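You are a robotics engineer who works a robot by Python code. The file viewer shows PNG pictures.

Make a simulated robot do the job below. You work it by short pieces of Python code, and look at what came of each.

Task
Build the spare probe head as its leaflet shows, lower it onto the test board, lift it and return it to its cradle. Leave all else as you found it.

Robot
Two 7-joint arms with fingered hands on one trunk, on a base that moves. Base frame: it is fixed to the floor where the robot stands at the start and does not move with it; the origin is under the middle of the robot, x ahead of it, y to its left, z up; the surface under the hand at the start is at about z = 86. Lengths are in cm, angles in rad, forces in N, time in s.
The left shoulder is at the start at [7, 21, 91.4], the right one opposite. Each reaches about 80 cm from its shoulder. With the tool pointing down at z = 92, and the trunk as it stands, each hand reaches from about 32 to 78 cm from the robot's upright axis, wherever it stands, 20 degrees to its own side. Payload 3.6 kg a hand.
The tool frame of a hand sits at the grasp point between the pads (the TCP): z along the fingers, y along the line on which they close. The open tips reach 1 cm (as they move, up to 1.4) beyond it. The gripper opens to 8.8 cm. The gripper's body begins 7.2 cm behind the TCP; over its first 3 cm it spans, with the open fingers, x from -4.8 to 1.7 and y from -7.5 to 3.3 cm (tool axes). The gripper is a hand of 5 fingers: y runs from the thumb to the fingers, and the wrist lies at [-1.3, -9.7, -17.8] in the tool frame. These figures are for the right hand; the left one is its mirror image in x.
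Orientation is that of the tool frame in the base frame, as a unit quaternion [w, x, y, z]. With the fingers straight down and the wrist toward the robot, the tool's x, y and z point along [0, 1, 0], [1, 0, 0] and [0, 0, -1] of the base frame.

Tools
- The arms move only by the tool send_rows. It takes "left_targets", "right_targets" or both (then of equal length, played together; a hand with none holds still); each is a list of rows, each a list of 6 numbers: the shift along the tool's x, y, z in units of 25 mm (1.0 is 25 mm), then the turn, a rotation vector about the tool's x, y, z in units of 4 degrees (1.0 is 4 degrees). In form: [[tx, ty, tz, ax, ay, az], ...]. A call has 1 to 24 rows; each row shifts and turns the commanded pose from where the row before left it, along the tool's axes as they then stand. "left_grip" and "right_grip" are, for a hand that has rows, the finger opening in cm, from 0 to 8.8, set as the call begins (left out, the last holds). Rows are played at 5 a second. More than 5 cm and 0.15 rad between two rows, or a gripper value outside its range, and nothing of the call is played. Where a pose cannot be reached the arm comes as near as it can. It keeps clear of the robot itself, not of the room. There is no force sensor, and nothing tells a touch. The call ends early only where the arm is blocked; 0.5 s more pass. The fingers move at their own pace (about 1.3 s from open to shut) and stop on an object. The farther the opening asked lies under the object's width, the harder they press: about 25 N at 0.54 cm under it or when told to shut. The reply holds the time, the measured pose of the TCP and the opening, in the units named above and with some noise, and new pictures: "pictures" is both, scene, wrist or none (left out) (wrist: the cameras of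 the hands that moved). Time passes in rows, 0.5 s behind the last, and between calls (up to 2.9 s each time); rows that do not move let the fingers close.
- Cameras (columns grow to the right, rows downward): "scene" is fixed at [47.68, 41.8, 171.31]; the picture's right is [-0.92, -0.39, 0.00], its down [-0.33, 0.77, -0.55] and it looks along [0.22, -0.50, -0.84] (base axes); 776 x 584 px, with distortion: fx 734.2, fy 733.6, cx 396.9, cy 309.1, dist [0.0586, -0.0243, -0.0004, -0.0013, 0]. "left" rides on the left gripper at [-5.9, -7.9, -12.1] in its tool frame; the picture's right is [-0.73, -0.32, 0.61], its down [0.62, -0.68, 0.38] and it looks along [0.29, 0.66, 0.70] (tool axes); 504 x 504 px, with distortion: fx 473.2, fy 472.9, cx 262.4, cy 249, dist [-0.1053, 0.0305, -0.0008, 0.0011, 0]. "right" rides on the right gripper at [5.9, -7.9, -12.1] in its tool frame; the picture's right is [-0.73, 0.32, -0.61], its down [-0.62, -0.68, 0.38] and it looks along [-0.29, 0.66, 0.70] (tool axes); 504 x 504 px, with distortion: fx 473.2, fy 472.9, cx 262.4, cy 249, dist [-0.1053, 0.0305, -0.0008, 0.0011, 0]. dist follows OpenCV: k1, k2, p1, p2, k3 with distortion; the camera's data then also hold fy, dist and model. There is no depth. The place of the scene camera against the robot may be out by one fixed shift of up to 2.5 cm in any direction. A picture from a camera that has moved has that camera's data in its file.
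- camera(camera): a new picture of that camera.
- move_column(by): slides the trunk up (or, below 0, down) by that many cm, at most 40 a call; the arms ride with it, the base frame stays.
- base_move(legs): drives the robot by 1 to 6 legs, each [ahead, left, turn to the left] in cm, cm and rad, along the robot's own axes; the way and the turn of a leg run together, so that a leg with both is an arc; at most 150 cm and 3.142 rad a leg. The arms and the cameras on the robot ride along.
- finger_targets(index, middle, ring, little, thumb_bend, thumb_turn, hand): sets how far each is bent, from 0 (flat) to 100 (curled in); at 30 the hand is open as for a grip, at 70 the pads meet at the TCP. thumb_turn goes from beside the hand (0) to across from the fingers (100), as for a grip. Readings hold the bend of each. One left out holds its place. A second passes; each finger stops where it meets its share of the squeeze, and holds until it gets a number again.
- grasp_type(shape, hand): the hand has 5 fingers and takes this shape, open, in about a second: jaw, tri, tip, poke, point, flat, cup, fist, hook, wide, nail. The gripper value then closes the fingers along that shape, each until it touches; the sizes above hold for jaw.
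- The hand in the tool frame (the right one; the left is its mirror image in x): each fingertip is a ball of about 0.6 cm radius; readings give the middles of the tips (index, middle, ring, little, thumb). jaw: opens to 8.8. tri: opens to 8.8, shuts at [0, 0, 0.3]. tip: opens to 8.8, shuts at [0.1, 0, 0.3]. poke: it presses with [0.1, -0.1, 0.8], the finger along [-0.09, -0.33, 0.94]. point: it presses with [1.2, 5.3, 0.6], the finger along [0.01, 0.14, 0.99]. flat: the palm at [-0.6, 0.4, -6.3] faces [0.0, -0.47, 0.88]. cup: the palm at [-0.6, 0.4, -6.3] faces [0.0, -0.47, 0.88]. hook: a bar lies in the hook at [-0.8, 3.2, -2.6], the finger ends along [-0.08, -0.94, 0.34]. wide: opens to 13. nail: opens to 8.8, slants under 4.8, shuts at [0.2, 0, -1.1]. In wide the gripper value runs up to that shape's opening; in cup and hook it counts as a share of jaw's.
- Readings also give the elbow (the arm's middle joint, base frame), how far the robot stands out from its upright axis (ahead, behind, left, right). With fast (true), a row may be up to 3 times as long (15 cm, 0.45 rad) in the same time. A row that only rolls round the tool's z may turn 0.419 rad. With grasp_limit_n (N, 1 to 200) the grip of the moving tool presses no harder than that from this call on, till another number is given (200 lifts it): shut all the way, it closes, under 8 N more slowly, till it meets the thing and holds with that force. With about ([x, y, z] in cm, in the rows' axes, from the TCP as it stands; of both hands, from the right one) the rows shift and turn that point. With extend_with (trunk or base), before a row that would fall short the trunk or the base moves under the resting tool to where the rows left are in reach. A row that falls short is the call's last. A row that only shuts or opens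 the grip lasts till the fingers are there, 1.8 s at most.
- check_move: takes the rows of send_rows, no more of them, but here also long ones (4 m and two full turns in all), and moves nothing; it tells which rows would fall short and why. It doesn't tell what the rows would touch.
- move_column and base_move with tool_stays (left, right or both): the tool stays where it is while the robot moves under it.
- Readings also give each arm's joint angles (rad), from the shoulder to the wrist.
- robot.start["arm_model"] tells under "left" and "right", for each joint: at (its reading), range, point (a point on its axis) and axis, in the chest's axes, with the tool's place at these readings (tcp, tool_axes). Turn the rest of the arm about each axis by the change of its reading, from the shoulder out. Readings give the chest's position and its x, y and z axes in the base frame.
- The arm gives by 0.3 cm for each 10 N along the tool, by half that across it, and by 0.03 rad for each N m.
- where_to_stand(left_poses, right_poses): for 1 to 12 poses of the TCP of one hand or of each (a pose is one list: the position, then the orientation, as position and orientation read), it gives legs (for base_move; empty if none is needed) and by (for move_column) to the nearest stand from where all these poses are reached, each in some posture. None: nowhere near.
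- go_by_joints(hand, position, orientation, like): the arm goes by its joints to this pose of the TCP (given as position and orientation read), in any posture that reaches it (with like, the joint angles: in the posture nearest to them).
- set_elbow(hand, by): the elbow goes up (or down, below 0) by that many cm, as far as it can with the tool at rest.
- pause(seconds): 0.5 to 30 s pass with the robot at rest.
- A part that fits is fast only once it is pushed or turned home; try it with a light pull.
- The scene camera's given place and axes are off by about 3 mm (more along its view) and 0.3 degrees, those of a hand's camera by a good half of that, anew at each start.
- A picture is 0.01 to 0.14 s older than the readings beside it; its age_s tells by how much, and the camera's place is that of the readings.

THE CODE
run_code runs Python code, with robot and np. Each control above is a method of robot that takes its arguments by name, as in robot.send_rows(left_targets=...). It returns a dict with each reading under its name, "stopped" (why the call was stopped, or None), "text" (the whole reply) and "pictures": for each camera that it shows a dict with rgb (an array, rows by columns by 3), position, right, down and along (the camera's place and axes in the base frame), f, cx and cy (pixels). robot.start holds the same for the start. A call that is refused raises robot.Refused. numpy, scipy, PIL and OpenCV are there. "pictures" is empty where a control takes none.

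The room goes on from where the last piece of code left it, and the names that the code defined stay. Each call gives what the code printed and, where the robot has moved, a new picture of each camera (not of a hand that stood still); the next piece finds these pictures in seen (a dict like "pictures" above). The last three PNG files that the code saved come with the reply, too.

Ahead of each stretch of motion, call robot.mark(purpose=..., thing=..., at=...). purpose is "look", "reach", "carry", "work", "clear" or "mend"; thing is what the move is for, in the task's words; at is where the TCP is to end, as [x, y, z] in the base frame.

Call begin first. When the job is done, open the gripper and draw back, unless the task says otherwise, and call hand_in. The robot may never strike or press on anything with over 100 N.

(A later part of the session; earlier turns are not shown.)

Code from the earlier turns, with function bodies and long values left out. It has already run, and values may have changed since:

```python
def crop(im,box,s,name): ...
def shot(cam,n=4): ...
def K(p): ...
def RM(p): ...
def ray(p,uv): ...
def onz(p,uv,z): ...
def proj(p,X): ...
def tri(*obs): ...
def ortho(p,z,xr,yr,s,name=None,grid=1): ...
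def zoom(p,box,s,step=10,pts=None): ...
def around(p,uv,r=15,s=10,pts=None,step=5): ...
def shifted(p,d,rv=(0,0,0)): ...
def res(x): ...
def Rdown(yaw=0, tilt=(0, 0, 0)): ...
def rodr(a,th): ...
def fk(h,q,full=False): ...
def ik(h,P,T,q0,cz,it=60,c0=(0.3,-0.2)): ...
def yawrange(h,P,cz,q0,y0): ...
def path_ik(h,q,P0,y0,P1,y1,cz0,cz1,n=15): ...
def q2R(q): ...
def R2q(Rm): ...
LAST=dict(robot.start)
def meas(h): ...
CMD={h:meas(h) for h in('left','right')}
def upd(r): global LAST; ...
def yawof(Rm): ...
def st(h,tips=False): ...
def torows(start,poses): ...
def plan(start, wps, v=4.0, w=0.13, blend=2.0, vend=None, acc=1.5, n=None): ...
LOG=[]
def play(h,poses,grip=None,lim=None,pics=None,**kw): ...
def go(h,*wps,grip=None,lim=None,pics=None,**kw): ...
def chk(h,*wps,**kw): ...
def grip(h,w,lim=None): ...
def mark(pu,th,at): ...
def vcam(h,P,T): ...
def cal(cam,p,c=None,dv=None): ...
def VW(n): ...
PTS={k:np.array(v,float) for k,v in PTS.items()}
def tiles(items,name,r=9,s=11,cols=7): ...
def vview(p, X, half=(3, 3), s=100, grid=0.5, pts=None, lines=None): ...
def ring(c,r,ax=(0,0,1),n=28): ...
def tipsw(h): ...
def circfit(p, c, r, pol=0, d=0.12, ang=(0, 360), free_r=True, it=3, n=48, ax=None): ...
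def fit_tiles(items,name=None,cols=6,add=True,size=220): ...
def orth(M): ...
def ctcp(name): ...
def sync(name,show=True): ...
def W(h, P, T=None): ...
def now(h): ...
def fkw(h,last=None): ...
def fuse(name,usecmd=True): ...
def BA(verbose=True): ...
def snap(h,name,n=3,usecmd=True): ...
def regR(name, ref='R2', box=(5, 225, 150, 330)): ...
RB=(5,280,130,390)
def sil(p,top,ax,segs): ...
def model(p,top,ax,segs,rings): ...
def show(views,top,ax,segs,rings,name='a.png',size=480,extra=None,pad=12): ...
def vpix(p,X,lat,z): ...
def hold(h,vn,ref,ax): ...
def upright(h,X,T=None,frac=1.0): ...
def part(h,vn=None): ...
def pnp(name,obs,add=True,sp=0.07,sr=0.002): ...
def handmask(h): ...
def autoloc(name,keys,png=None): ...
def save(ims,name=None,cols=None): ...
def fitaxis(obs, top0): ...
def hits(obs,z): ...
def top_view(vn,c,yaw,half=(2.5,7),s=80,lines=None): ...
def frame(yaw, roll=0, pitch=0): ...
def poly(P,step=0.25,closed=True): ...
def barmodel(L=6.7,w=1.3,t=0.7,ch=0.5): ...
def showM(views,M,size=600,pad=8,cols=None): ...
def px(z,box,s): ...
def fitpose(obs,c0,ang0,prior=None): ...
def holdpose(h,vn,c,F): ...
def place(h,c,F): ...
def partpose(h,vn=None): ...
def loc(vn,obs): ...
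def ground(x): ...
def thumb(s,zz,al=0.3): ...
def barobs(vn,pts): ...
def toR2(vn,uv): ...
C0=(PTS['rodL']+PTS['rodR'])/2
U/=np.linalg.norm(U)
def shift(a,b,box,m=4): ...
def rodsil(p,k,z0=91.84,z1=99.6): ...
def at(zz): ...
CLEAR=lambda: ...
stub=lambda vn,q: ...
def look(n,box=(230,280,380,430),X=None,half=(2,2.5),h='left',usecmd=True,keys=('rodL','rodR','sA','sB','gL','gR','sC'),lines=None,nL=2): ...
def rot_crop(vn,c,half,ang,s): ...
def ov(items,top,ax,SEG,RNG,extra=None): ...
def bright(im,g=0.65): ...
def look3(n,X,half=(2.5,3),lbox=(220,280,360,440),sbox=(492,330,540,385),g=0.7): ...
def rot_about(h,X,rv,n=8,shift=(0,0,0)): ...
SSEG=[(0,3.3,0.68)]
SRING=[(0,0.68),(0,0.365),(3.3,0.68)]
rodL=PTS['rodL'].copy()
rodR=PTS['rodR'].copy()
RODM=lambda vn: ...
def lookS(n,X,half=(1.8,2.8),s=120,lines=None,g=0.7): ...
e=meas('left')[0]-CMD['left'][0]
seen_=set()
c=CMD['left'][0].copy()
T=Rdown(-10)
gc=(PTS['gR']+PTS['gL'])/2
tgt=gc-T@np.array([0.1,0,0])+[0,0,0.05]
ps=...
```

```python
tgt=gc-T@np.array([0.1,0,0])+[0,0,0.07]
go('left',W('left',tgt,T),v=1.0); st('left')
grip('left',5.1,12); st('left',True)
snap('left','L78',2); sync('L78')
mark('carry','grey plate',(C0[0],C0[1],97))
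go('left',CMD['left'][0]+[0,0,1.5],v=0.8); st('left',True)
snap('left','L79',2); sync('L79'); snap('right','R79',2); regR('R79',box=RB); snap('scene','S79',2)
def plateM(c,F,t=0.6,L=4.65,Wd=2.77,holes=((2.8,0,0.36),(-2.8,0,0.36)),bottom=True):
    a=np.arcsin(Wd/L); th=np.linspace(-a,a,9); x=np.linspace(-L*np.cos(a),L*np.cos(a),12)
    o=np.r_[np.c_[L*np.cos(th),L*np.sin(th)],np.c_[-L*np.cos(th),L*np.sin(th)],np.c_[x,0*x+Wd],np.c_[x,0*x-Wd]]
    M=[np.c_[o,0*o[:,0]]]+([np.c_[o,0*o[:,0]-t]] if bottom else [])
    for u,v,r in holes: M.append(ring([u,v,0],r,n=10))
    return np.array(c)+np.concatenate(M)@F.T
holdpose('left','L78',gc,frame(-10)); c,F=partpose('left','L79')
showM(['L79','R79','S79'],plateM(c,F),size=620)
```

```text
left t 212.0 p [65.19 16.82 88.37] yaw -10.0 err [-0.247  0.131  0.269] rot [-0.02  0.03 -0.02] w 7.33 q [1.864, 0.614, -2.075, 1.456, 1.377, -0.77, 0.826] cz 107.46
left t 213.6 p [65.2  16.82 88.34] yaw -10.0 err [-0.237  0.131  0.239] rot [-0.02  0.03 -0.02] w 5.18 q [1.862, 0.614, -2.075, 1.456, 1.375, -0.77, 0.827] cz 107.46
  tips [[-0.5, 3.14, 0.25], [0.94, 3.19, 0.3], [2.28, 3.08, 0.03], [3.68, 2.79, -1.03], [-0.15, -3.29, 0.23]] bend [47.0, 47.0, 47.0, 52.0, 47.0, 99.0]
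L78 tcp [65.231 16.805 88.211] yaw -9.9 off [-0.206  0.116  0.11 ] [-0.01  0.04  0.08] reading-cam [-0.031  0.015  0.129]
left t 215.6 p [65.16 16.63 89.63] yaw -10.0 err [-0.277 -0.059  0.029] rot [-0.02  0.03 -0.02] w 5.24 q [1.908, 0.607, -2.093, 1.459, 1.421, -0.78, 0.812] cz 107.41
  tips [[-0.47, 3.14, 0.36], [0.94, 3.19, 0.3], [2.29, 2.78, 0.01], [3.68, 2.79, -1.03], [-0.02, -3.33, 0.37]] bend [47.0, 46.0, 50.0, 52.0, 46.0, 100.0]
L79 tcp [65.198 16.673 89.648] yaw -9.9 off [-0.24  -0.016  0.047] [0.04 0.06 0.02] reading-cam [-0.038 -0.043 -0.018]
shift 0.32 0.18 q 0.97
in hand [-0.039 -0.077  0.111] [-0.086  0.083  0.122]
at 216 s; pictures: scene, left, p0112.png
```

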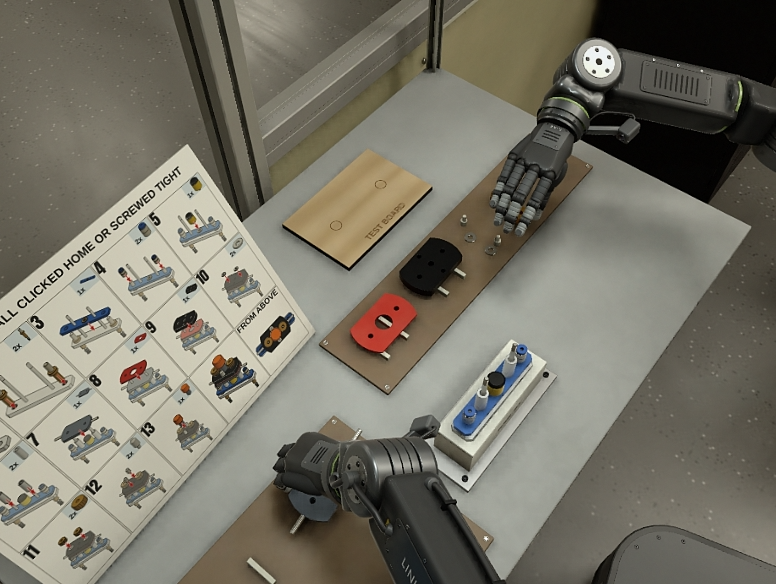

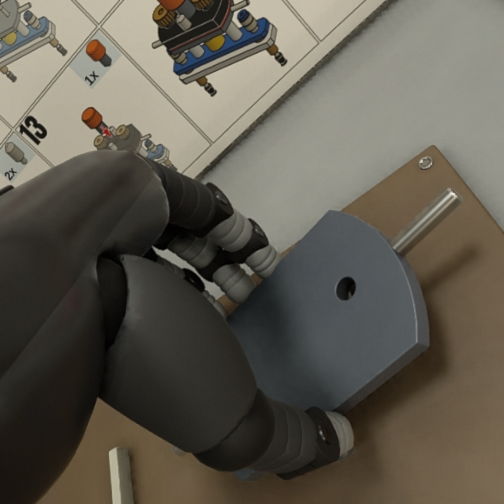

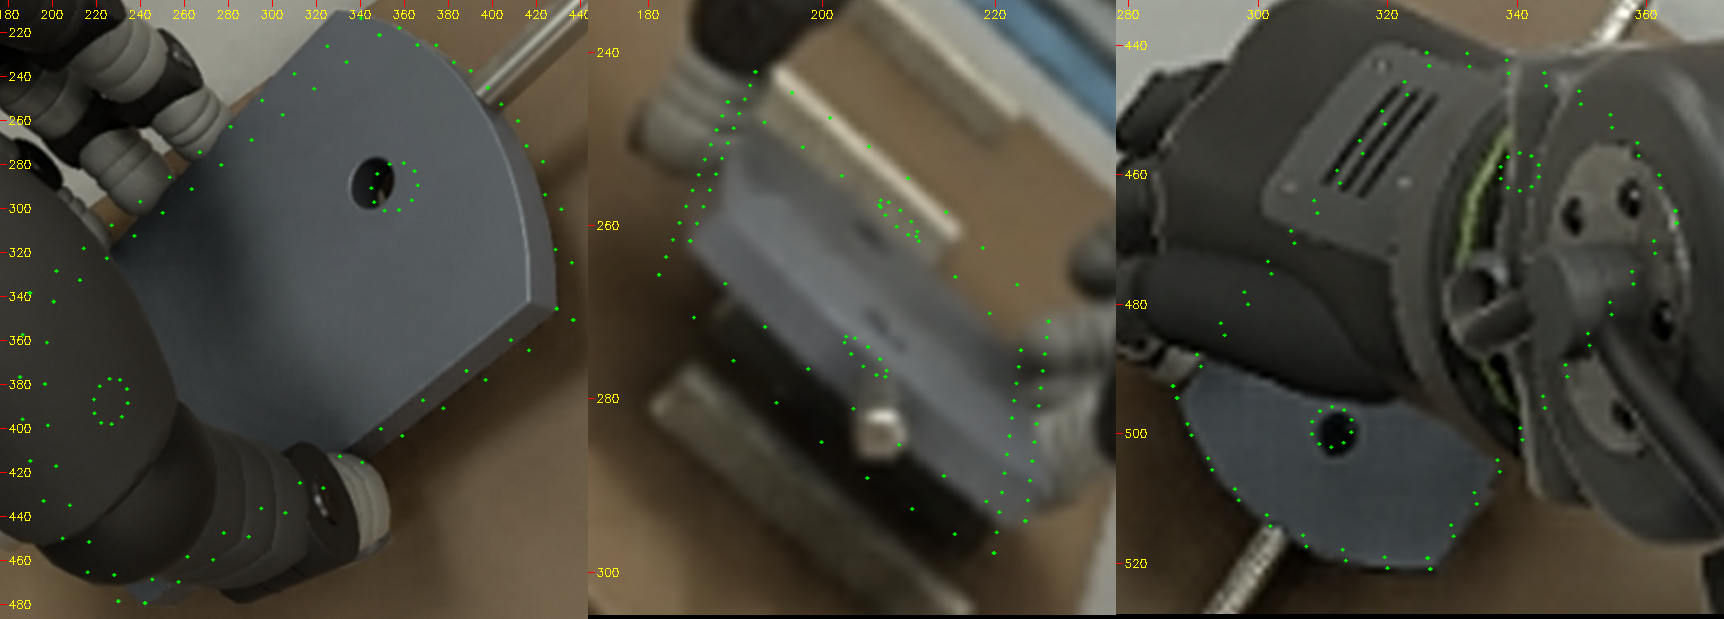

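```python
save([bright(zoom(VW('L79'),(220,170,480,430),3.4,20),0.7),bright(zoom(VW('R79'),(175,235,235,300),13,5),0.7)])
save([bright(zoom(VW('S79'),(280,420,375,540),7,10),0.7),bright(zoom(VW('L78'),(220,170,480,430),3.4,20),0.7)])
```

```text
at 216 s; pictures: p0113.png, p0114.png
```

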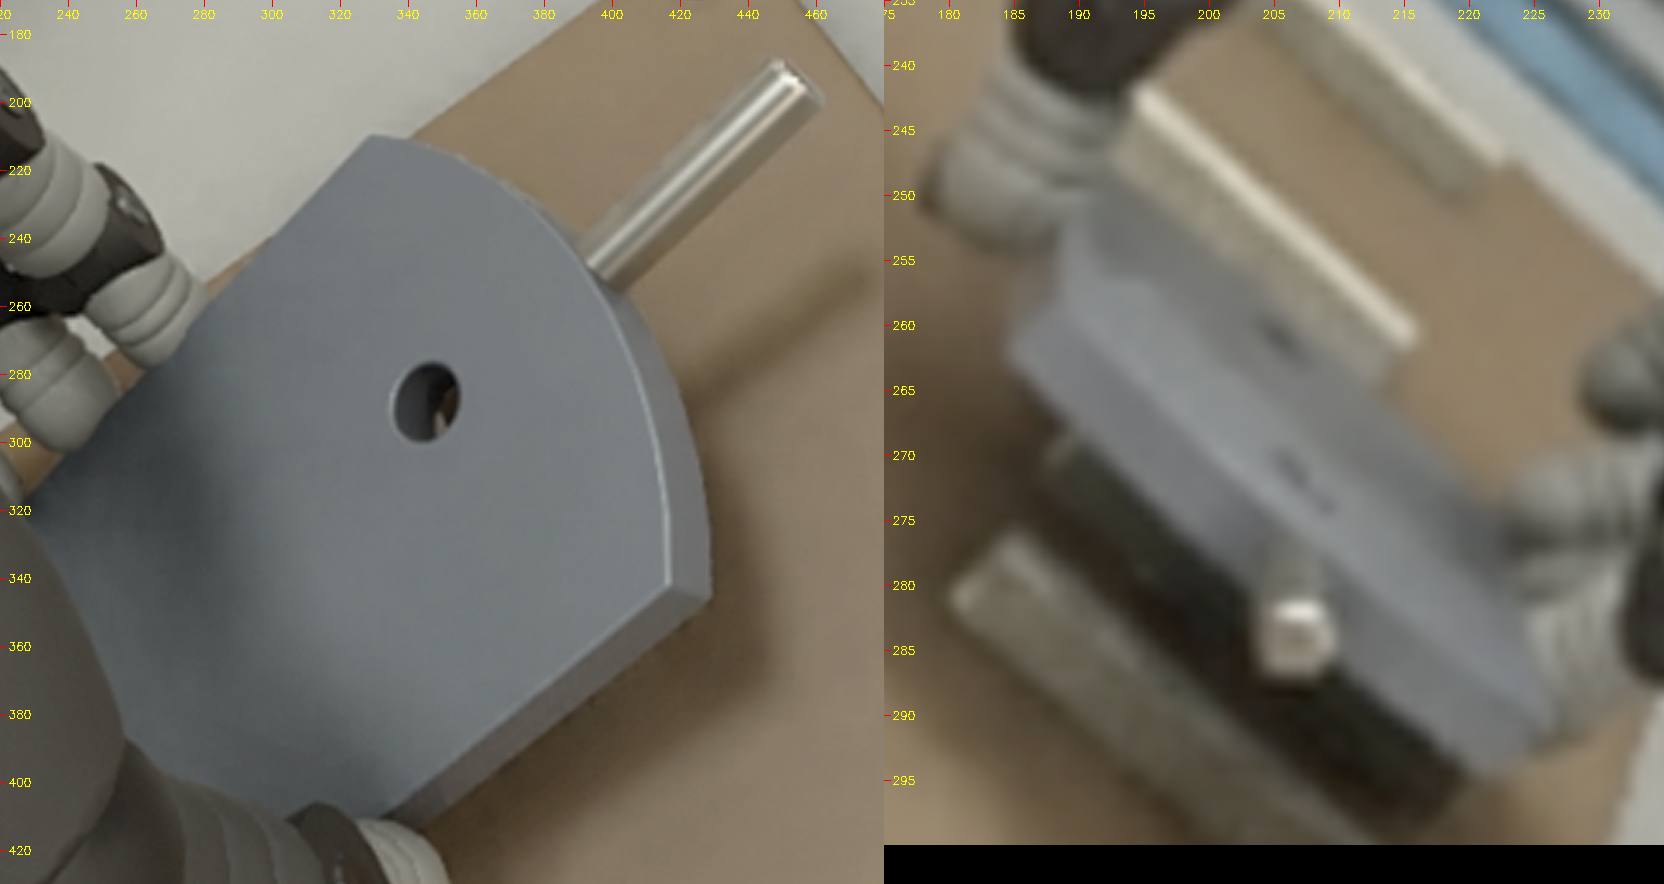

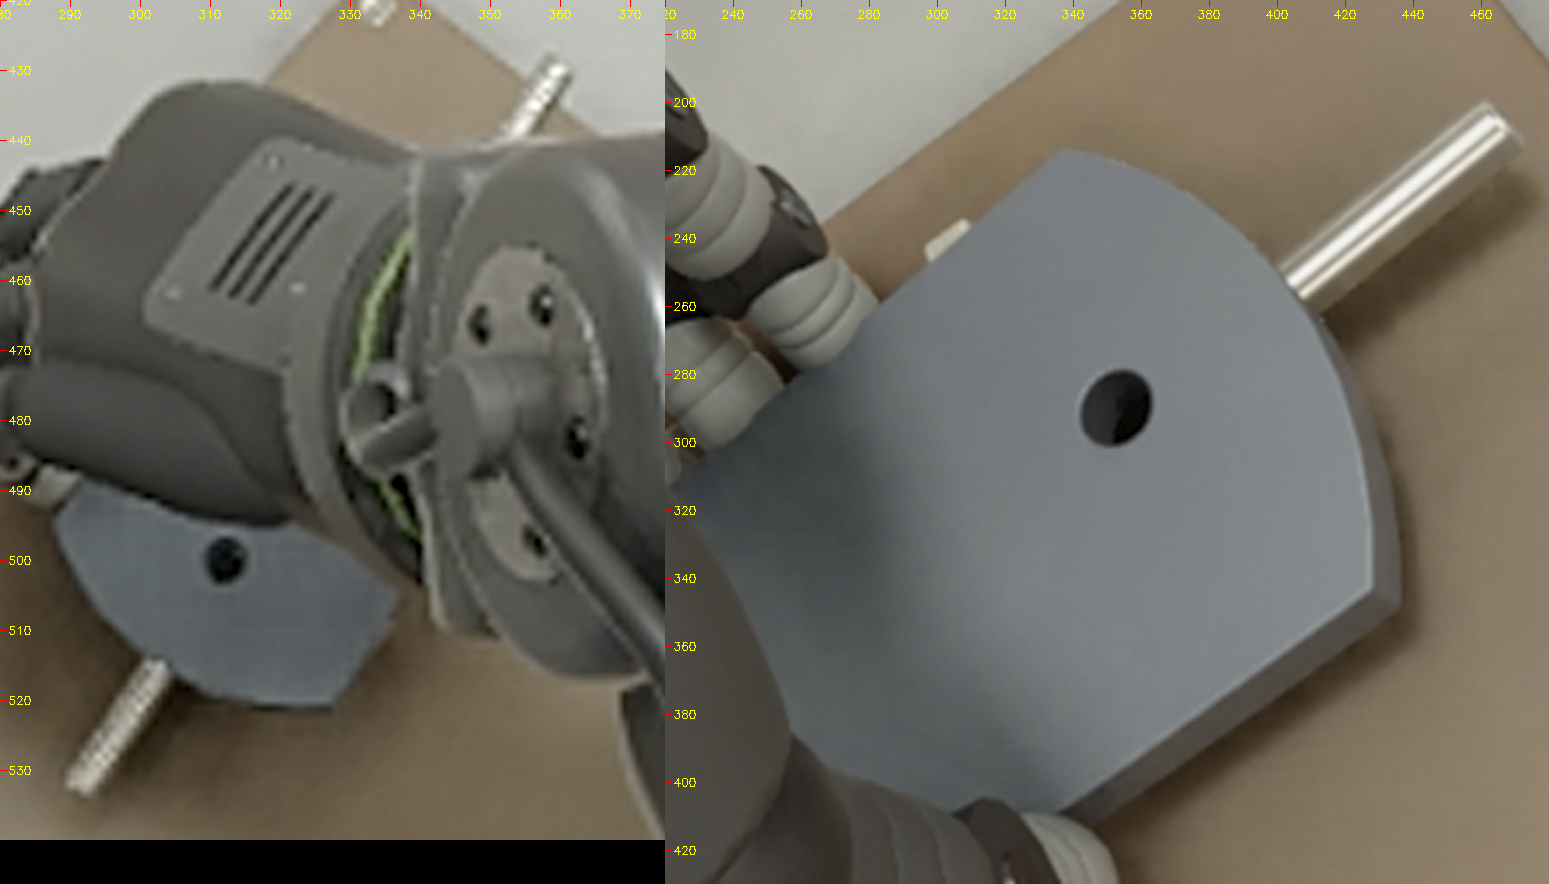

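```python
p=VW('L78'); F=frame(-10)
for uv in [(338,213.5),(428,343),(353,290)]: print(F.T@(onz(p,uv,88.1)-gc))
obs=[('L79',(-2.8,0,0),(345.3,288.2)),('L79',(-3.75,2.77,0),(329.5,209.5)),('L79',(-3.75,-2.77,0),(416.5,341.5)),('L79',(-3.75,-2.77,-0.6),(429.5,345.5)),('L79',(-6.95,0,-0.3),(455.5,193.5)),
('S79',(2.8,0,0),(312.2,499.9)),('S79',(6.95,0,-0.3),(291,532.5)),('S79',(-6.95,0,-0.3),(360,429)),('R79',(-2.8,0,0),(207.2,272)),('R79',(2.8,0,0),(205.7,260.8)),('R79',(-6.95,0,-0.3),(206.7,284))]
x=fitpose(obs,c,[-10,0,-8]); holdpose('left','L79',x[:3],frame(*x[3:]))
showM(['L79','R79','S79'],plateM(x[:3],frame(*x[3:])),size=620)
```

```text
[-3.67   2.815  0.   ]
[-3.742 -2.702  0.   ]
[-2.738  0.042  0.   ]
pose [65.09 16.76 89.54 -9.61  1.58 -8.35] res [ 0.2 -0.1  0.   0.1  0.7  0.1 -1.2  0.2  0.4 -1.1 -0.5  1.  -0.2  1.4 -0.4  1.1  0.3  0.   0.5  0.1 -0.1 -0. ]
in hand [ 0.063 -0.118  0.104] [ 1.439 -8.311 -0.428]
at 216 s; pictures: p0115.png
```

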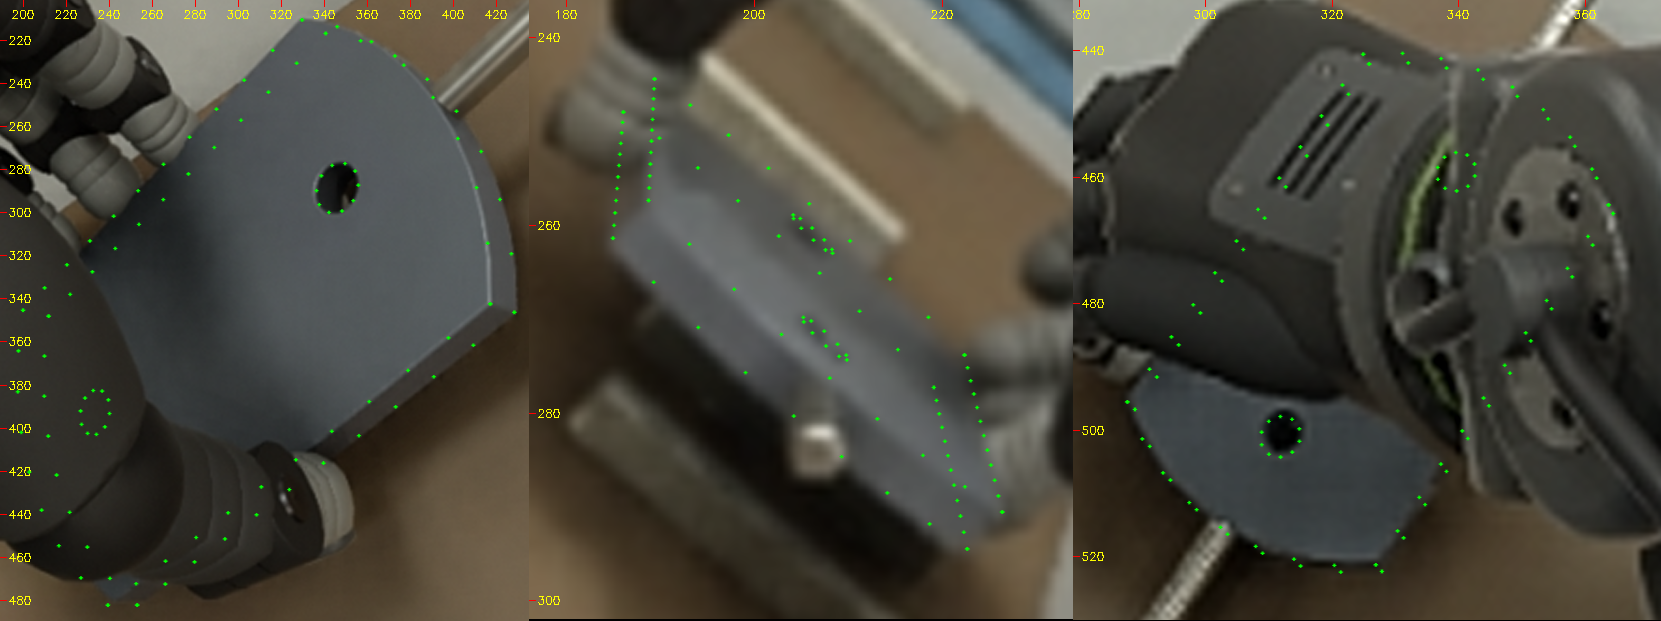

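```python
RC=(rodL+rodR)/2; RY=np.degrees(np.arctan2(-(rodL-rodR)[0],(rodL-rodR)[1])); print(RC,RY)
Ft=frame(RY); c=CMD['left'][0]
P1=place('left',RC+[0,0,1.25],Ft)
go('left',c+[-0.5,-0.5,6],place('left',np.r_[57,7,102.7],frame(-13)),place('left',RC+[0,0,2.4],Ft),P1,v=3.0,blend=2.5,acc=1.0)
st('left',True)
snap('left','L80',3); snap('right','R80',3); regR('R80',box=RB); snap('scene','S80',3); sync('L80')
c,F=partpose('left','L80'); print(c,F)
showM(['L80','R80','S80'],np.r_[plateM(c,F),RODM(0)],size=620)
```

```text
[50.91  -0.129 99.748] -15.324504633174984
left t 219.2 p [ 51.01  -0.22 101.19] yaw -16.1 err [-0.23  -0.     0.142] rot [-0.08 -0.13 -0.22] w 5.23 q [2.244, 0.328, -1.958, 1.861, 1.442, -1.138, 1.255] cz 107.44
  tips [[-0.48, 3.23, 0.42], [0.95, 3.24, 0.37], [2.31, 2.68, 0.04], [3.68, 2.79, -1.03], [0.0, -3.19, 0.33]] bend [46.0, 46.0, 51.0, 52.0, 47.0, 99.0]
shift 0.9 -0.01 q 0.96
L80 tcp [ 51.057  -0.222 101.119] yaw -16.0 off [-0.183 -0.003  0.07 ] [-0.05 -0.03 -0.11] reading-cam [-0.047  0.002  0.071]
[ 50.967  -0.116 101.022] [[ 0.266  0.964 -0.002]
 [ 0.964 -0.266  0.001]
 [-0.001  0.002  1.   ]]
at 219 s; pictures: scene, left, p0116.png
```

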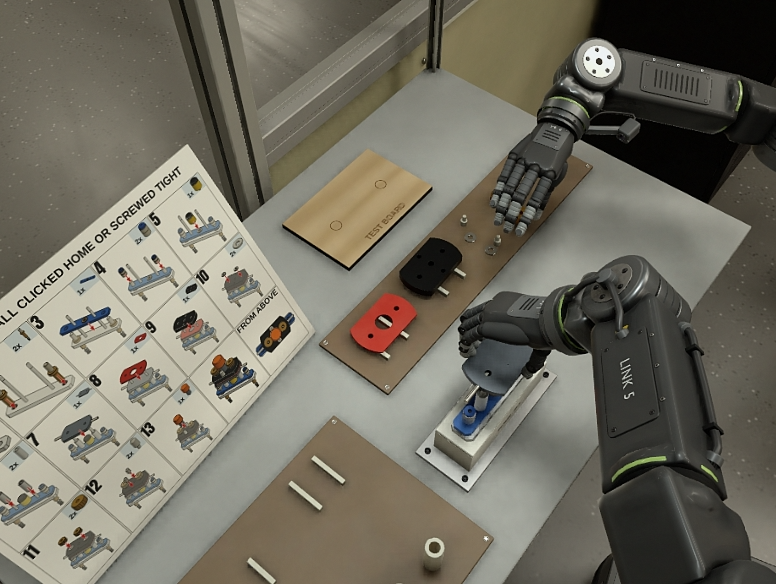

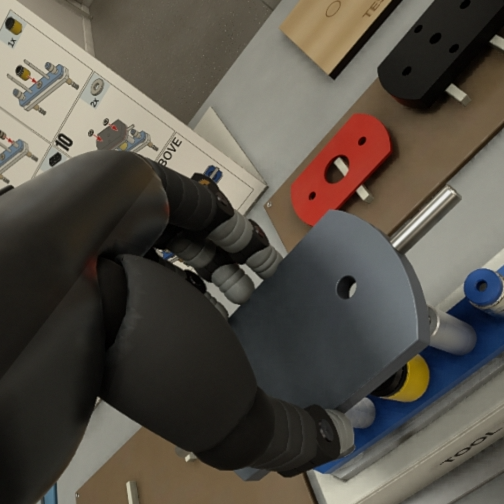

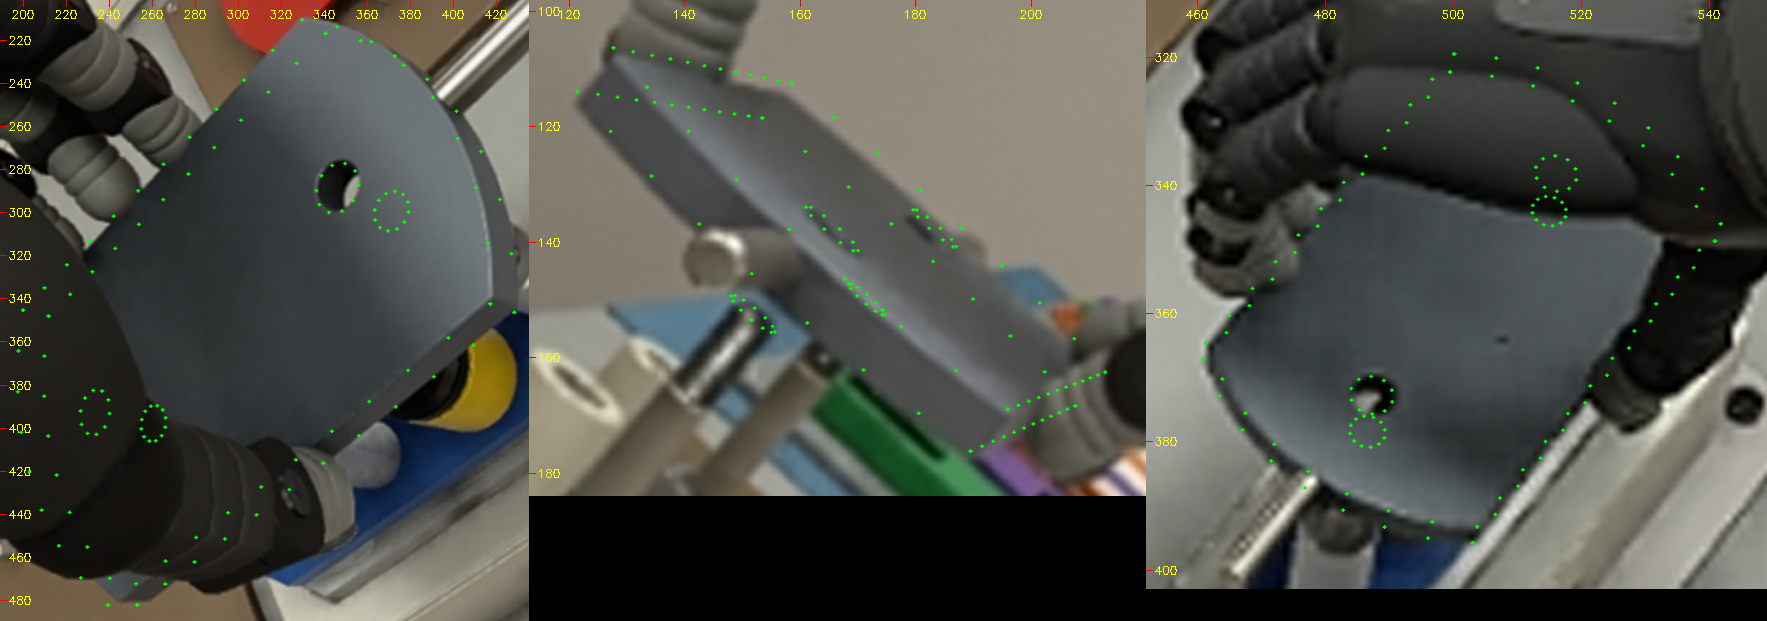

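```python
save([bright(zoom(VW('L80'),(300,175,500,375),4.4,20),0.7),bright(zoom(VW('R80'),(118,100,215,190),10,5),0.7)])
save([bright(zoom(VW('S80'),(455,330,545,410),10,5),0.6),bright(vview(VW('R80'),rodR+[0,0,0.5],(3.6,2.5),130,0.5,lines=[ring(rodR,0.3,n=8)]),0.7)])
```

```text
at 219 s; pictures: p0117.png, p0118.png
```

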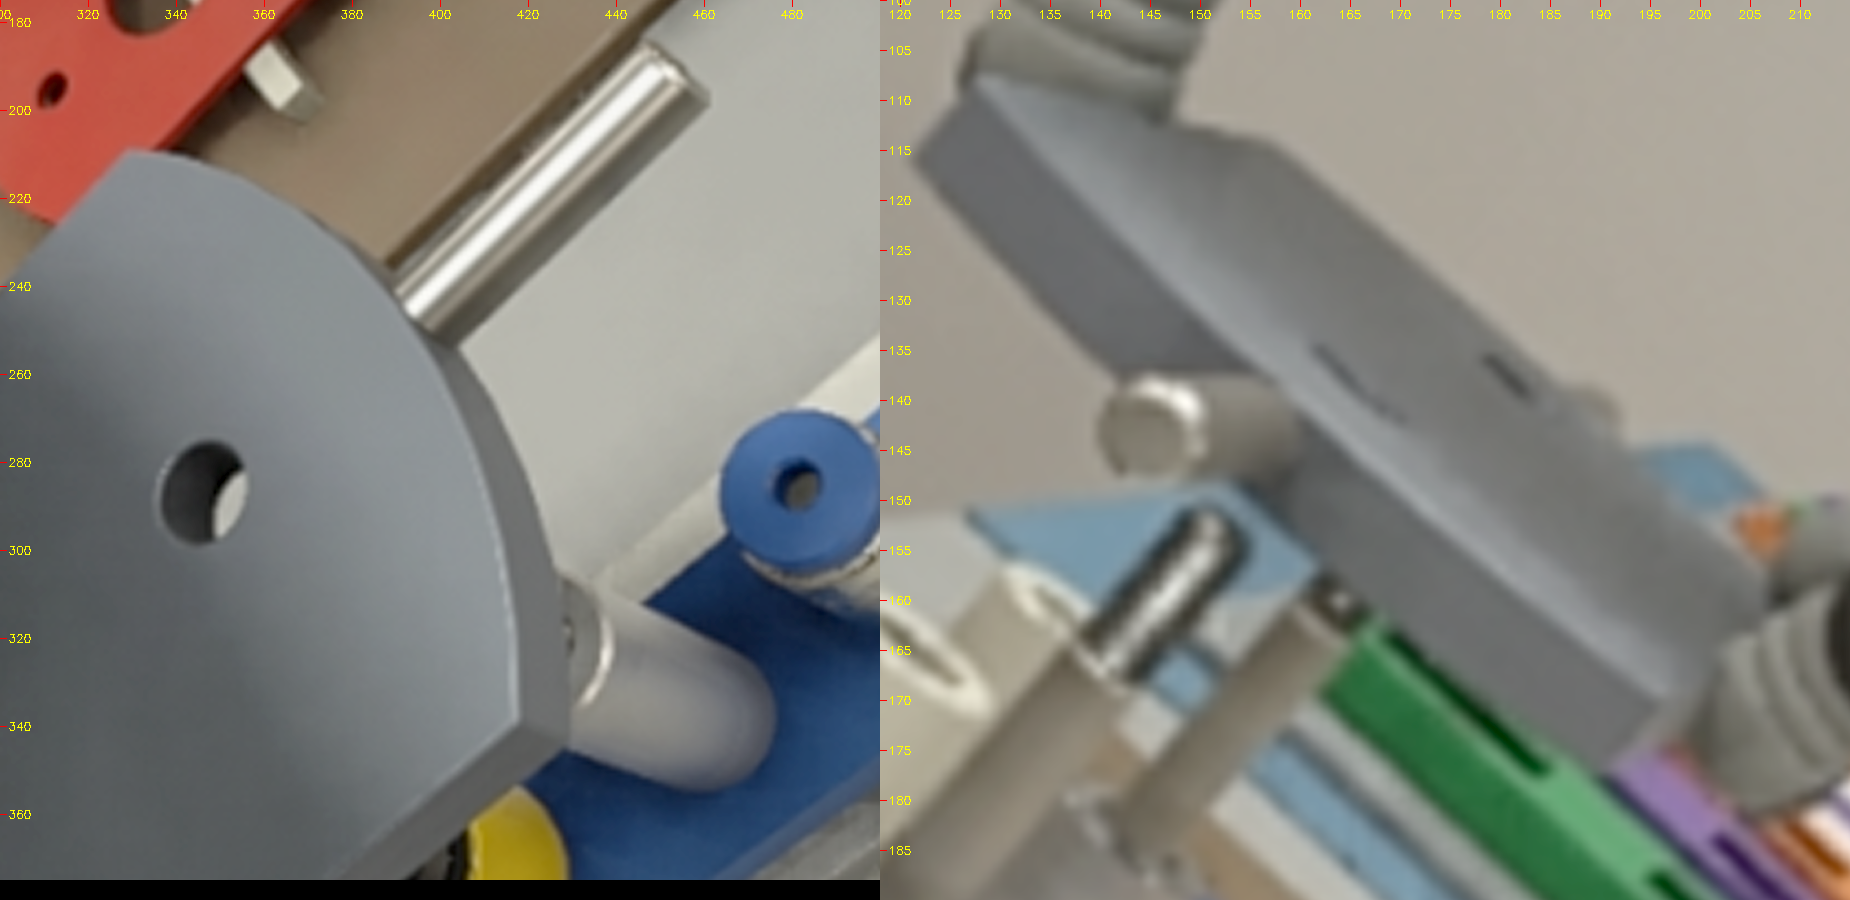

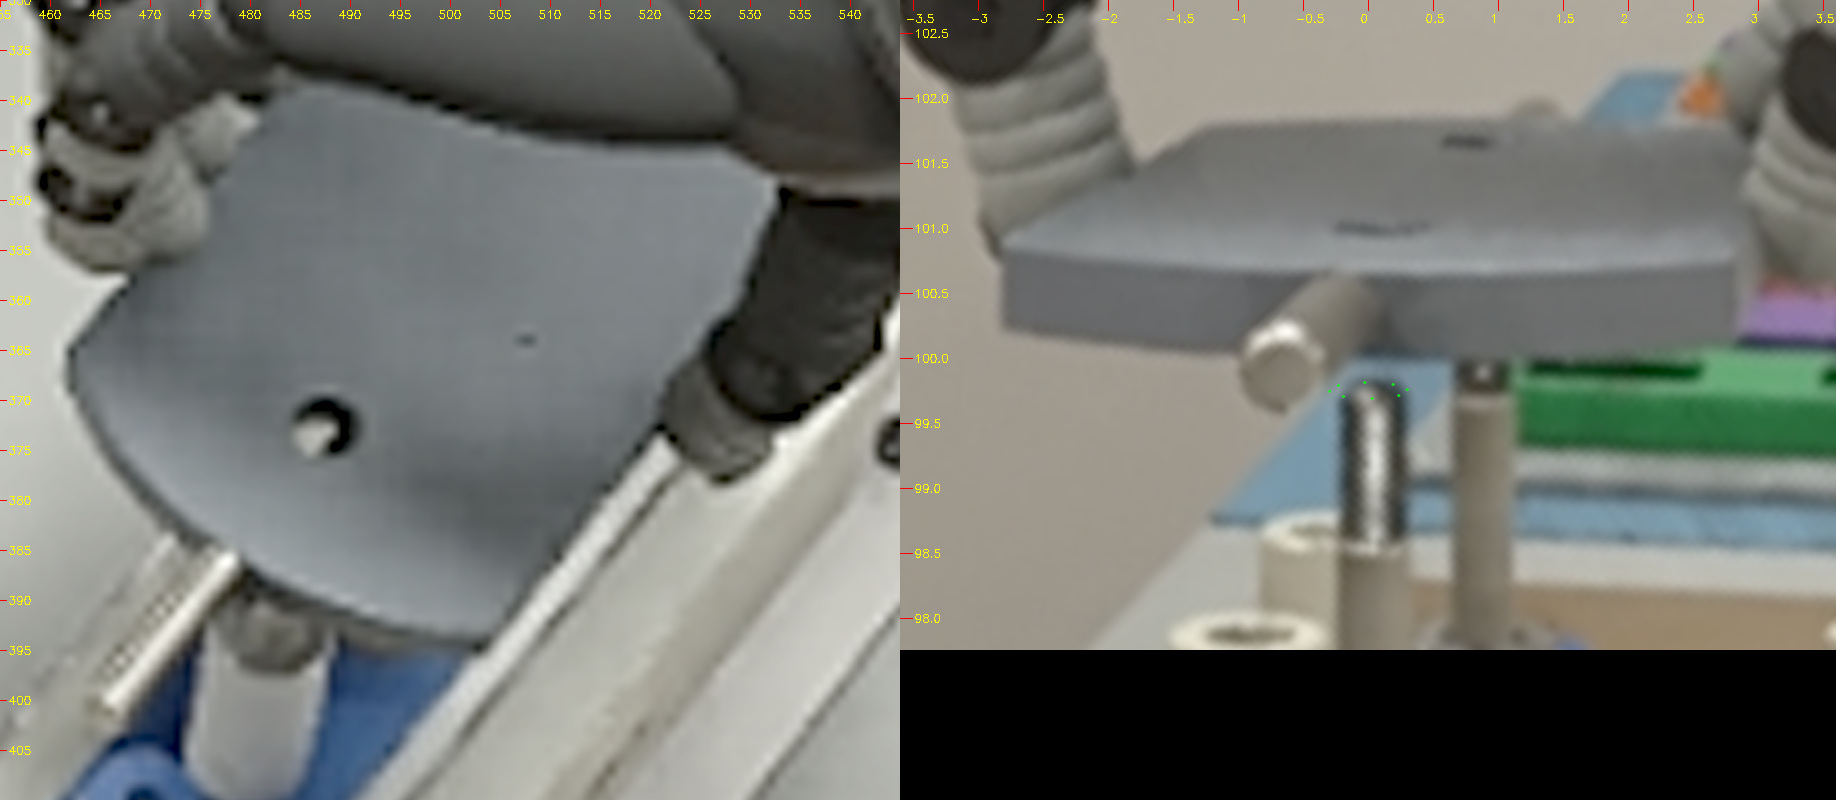

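```python
obs=[('L80',(-2.8,0,0),(345.9,286.8)),('L80',(-3.74,2.76,0),(328.5,208.7)),('L80',(-3.74,-2.76,0),(418,339.2)),('L80',(-3.74,-2.76,-0.6),(430,344.3)),('L80',(-6.95,0,-0.3),(454.5,190.7)),
('S80',(2.8,0,0),(487.6,372.8)),('S80',(6.95,0,-0.3),(465,401)),('S80',(3.74,-2.76,0),(503.5,394.3)),('S80',(3.74,2.76,0),(461.8,365)),
('R80',(-2.8,0,0),(166,138.5)),('R80',(2.8,0,0),(180.8,137.6)),('R80',(-6.95,0,-0.3),(144.6,143.3)),('R80',(-3.74,-2.76,-0.6),(121,115.8)),('R80',(-3.74,-2.76,0),(127.5,108.3)),('R80',(-3.74,2.76,-0.6),(190,177.5)),('R80',(-3.74,2.76,0),(196.3,170.2)),('R80',(3.74,-2.76,0),(157.3,114.2))]
x=fitpose(obs,c,[-15,0,0]); F=frame(*x[3:]); print('holes',x[:3]+2.8*F[:,0]-rodL,x[:3]-2.8*F[:,0]-rodR)
p=VW('L80'); M=np.r_[model(p,np.r_[rodR[:2],96.3],(0,0,1),SSEG,SRING),ring([49.535,-5.145,95.63],0.7),ring([49.535,-5.145,95.63],0.2,n=8)]
p2=VW('S80'); M2=np.r_[model(p2,np.r_[rodL[:2],96.3],(0,0,1),SSEG,SRING),ring(rodL,0.25,n=8)]
save([bright(zoom(p,(410,260,504,370),8,20,pts=proj(p,M)),0.7),bright(zoom(p2,(465,365,505,420),16,5,pts=proj(p2,M2)),0.7)])
```

```text
pose [ 50.99  -0.13 100.95 -14.9   -0.95  -0.46] res [ 0.3  0.4  0.1  0.6  0.3  0.2 -0.7 -1.2  0.2 -0.2 -0.5  0.2 -0.3  0.6  0.1 -0.8 -0.5 -0.1 -0.6  0.3  1.5  0.8  0.2  0.2  0.1 -0.  -0.3 -0.2  0.
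 -0.6  0.1 -0.7 -0.2 -0.5]
holes [ 0.057 -0.002  1.177] [ 0.098 -0.007  1.217]
at 219 s; pictures: p0119.png
```

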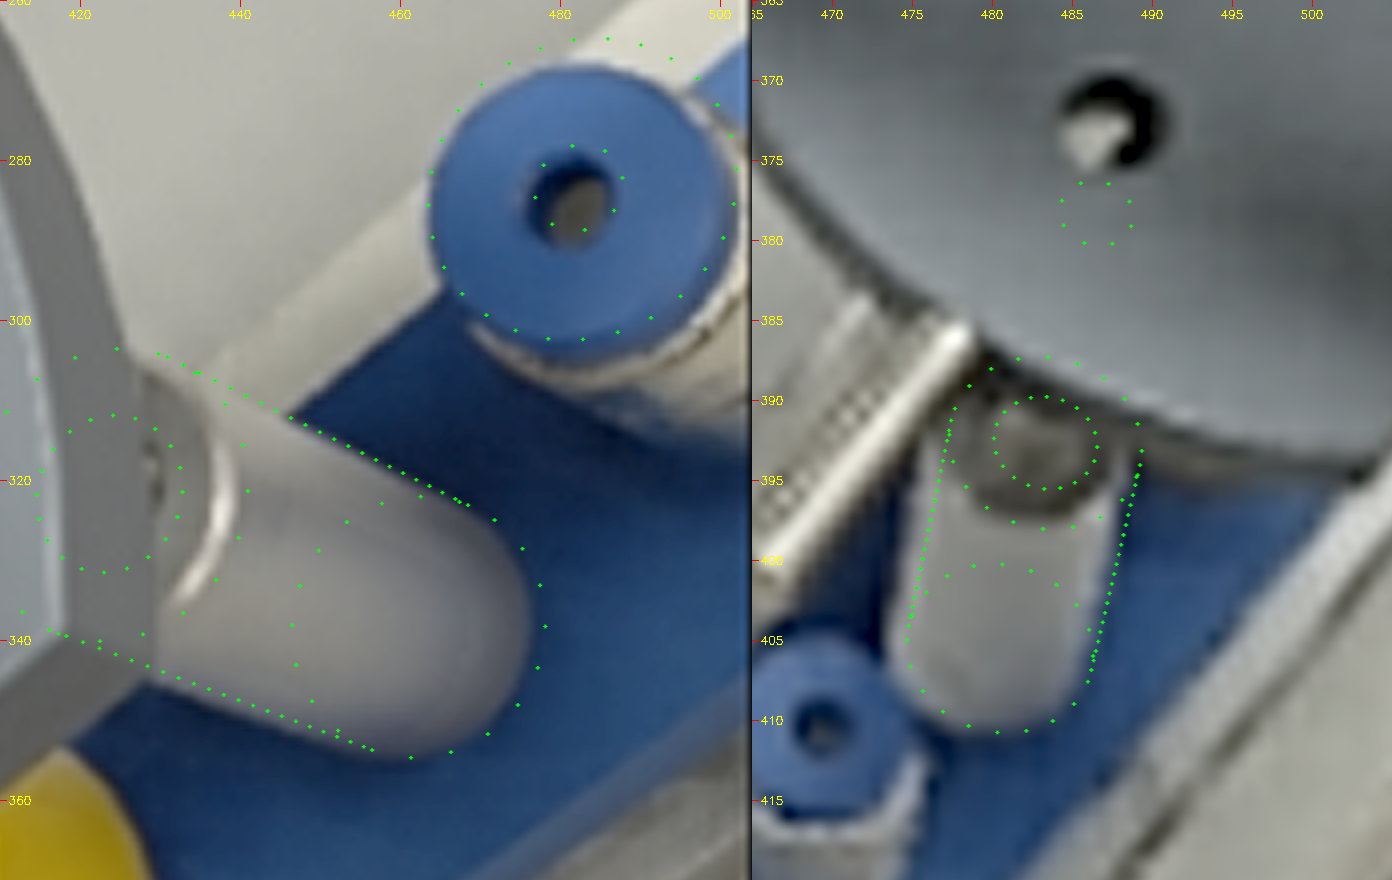

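```python
x2=x.copy(); x2[:3]+=[-0.09,-0.03,0]; x2[3]=RY+1.2
holdpose('left','L80',x2[:3],frame(*x2[3:]))
go('left',place('left',RC+[0,0,0.85],Ft),v=0.3,w=0.02); st('left')
def lookP(n):
    snap('left',f'L{n}',2); snap('right',f'R{n}',3); regR(f'R{n}',box=RB); snap('scene',f'S{n}',3); sync(f'L{n}')
    c,F=partpose('left',f'L{n}'); print('part',c-RC)
    save([bright(vview(VW(f'R{n}'),np.r_[rodR[:2],c[2]-0.3],(2.2,2.2),140,0.5),0.7),bright(zoom(VW(f'L{n}'),(310,250,460,370),5.1,20),0.7),bright(vview(VW(f'S{n}'),np.r_[rodL[:2],c[2]-1],(1.7,3.8),80,0.5),0.6)])
lookP(81)
```

```text
in hand [-0.012 -0.174  0.169] [ 0.688 -8.679 -1.819]
left t 220.2 p [ 50.97  -0.24 100.83] yaw -17.2 err [-0.283 -0.05   0.132] rot [ 0.11 -0.08 -0.09] w 5.15 q [2.234, 0.326, -1.958, 1.85, 1.454, -1.134, 1.218] cz 107.44
shift 0.87 0.17 q 0.96
L81 tcp [ 51.017  -0.221 100.799] yaw -17.1 off [-0.236 -0.031  0.101] [ 0.06  0.01 -0.06] reading-cam [-0.047 -0.019  0.031]
part [-0.054 -0.028  0.881]
at 220 s; pictures: scene, left, p0120.png
```

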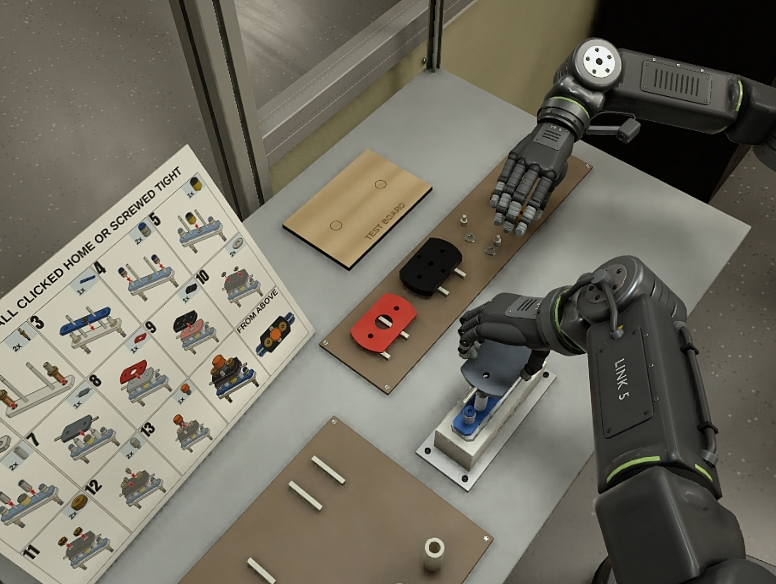

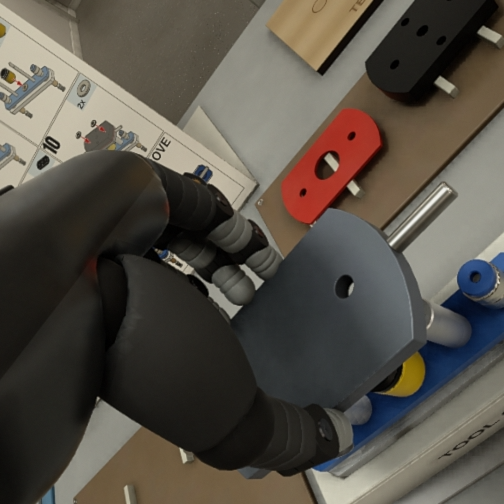

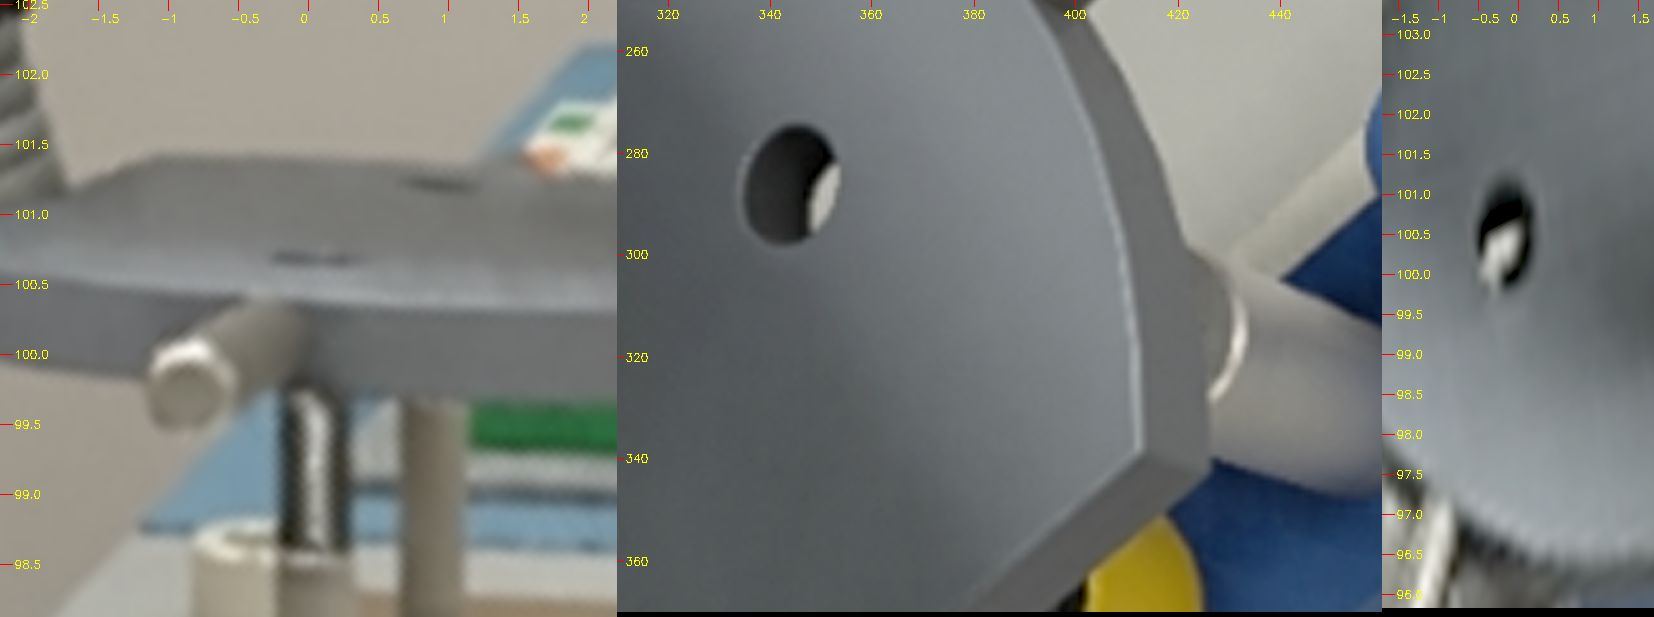

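```python
go('left',CMD['left'][0]+[0.02,0.0,-1.0],v=0.35); st('left',True); lookP(82)
```

```text
left t 221.6 p [51.02 -0.29 99.8 ] yaw -17.1 err [-0.253 -0.1    0.102] rot [-0.03  0.1   0.01] w 5.2 q [2.217, 0.323, -1.969, 1.859, 1.428, -1.126, 1.241] cz 107.44
  tips [[-0.48, 3.23, 0.42], [0.91, 3.17, 0.27], [2.28, 2.54, -0.01], [3.68, 2.79, -1.03], [0.02, -3.35, 0.34]] bend [46.0, 47.0, 53.0, 52.0, 47.0, 99.0]
shift 0.95 -0.08 q 0.96
L82 tcp [51.064 -0.279 99.716] yaw -17.1 off [-0.209 -0.088  0.018] [-0.01  0.08 -0.01] reading-cam [-0.044 -0.011  0.084]
part [-0.007 -0.086 -0.203]
at 222 s; pictures: scene, left, p0121.png
```

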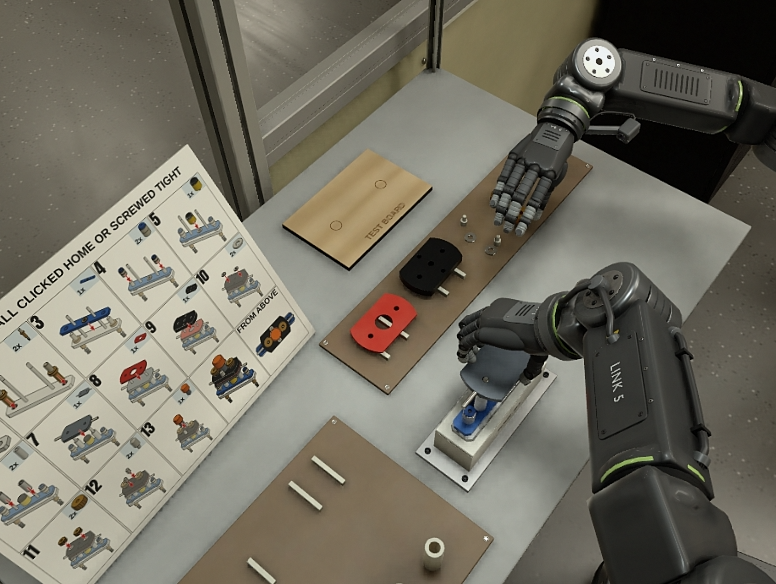

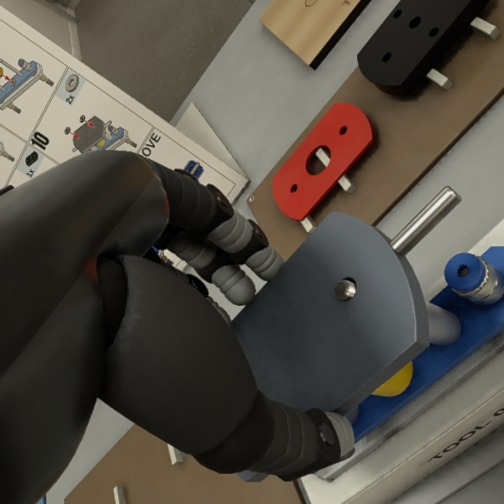

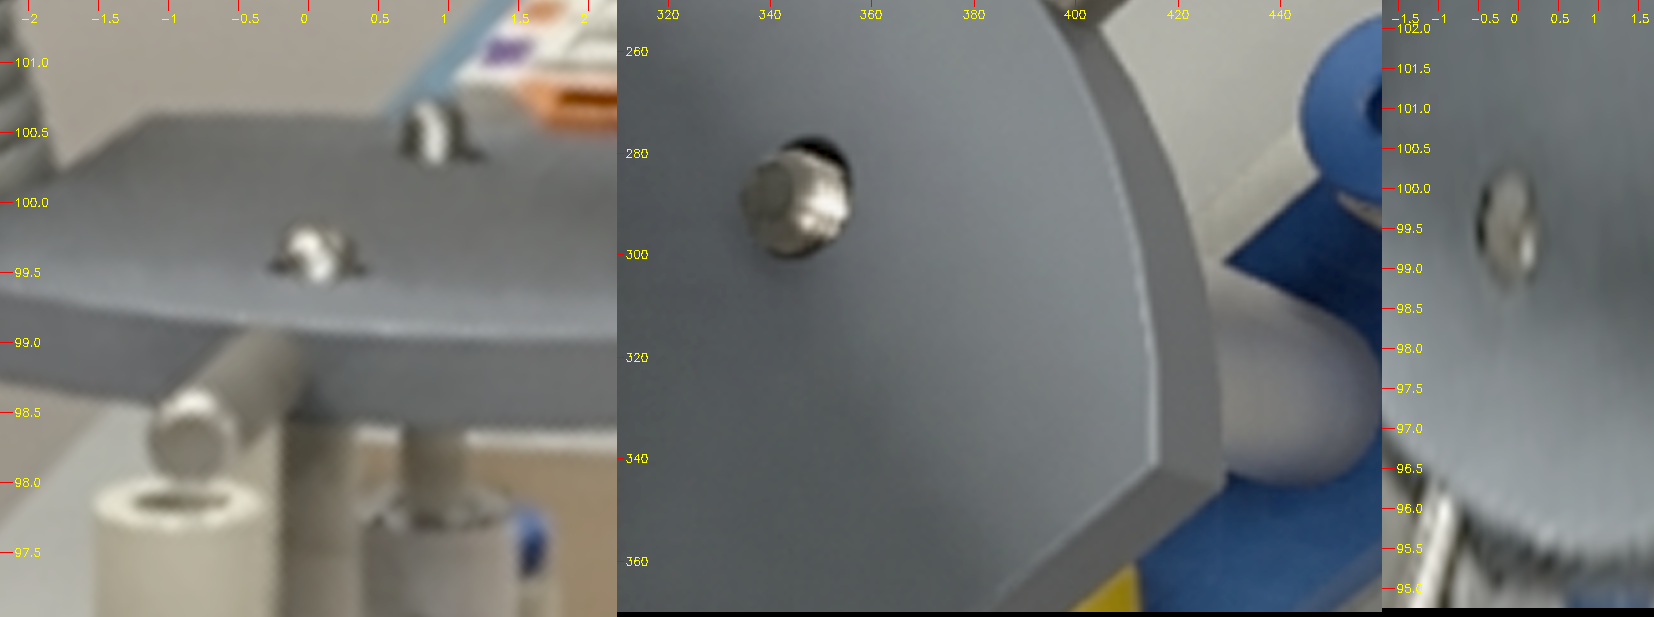

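```python
c,F=partpose('left'); 
ps=rot_about('left',c,-2.2*U,n=6,shift=(0.0,0.05,-2.5)); play('left',ps); st('left',True); lookP(83)
save([bright(vview(VW('R83'),np.r_[C0[:2],96],(4,4.5),80),0.7)])
```

```text
left t 223.4 p [50.74 -0.31 97.48] yaw -17.3 err [-0.527 -0.171  0.275] rot [ 0.03  0.26 -0.24] w 4.85 q [2.201, 0.321, -2.016, 1.92, 1.318, -1.086, 1.349] cz 107.39
  tips [[-0.52, 2.94, 0.3], [0.93, 3.07, 0.31], [2.28, 2.54, -0.01], [3.68, 2.79, -1.03], [-0.03, -3.14, 0.23]] bend [49.0, 48.0, 53.0, 52.0, 48.0, 100.0]
shift 1.13 -0.15 q 0.95
L83 tcp [50.92  -0.175 97.362] yaw -17.2 off [-0.346 -0.036  0.157] [ 0.01  0.15 -0.11] reading-cam [-0.18  -0.135  0.118]
part [-0.144  0.017 -2.563]
at 223 s; pictures: scene, left, p0122.png, p0123.png
```

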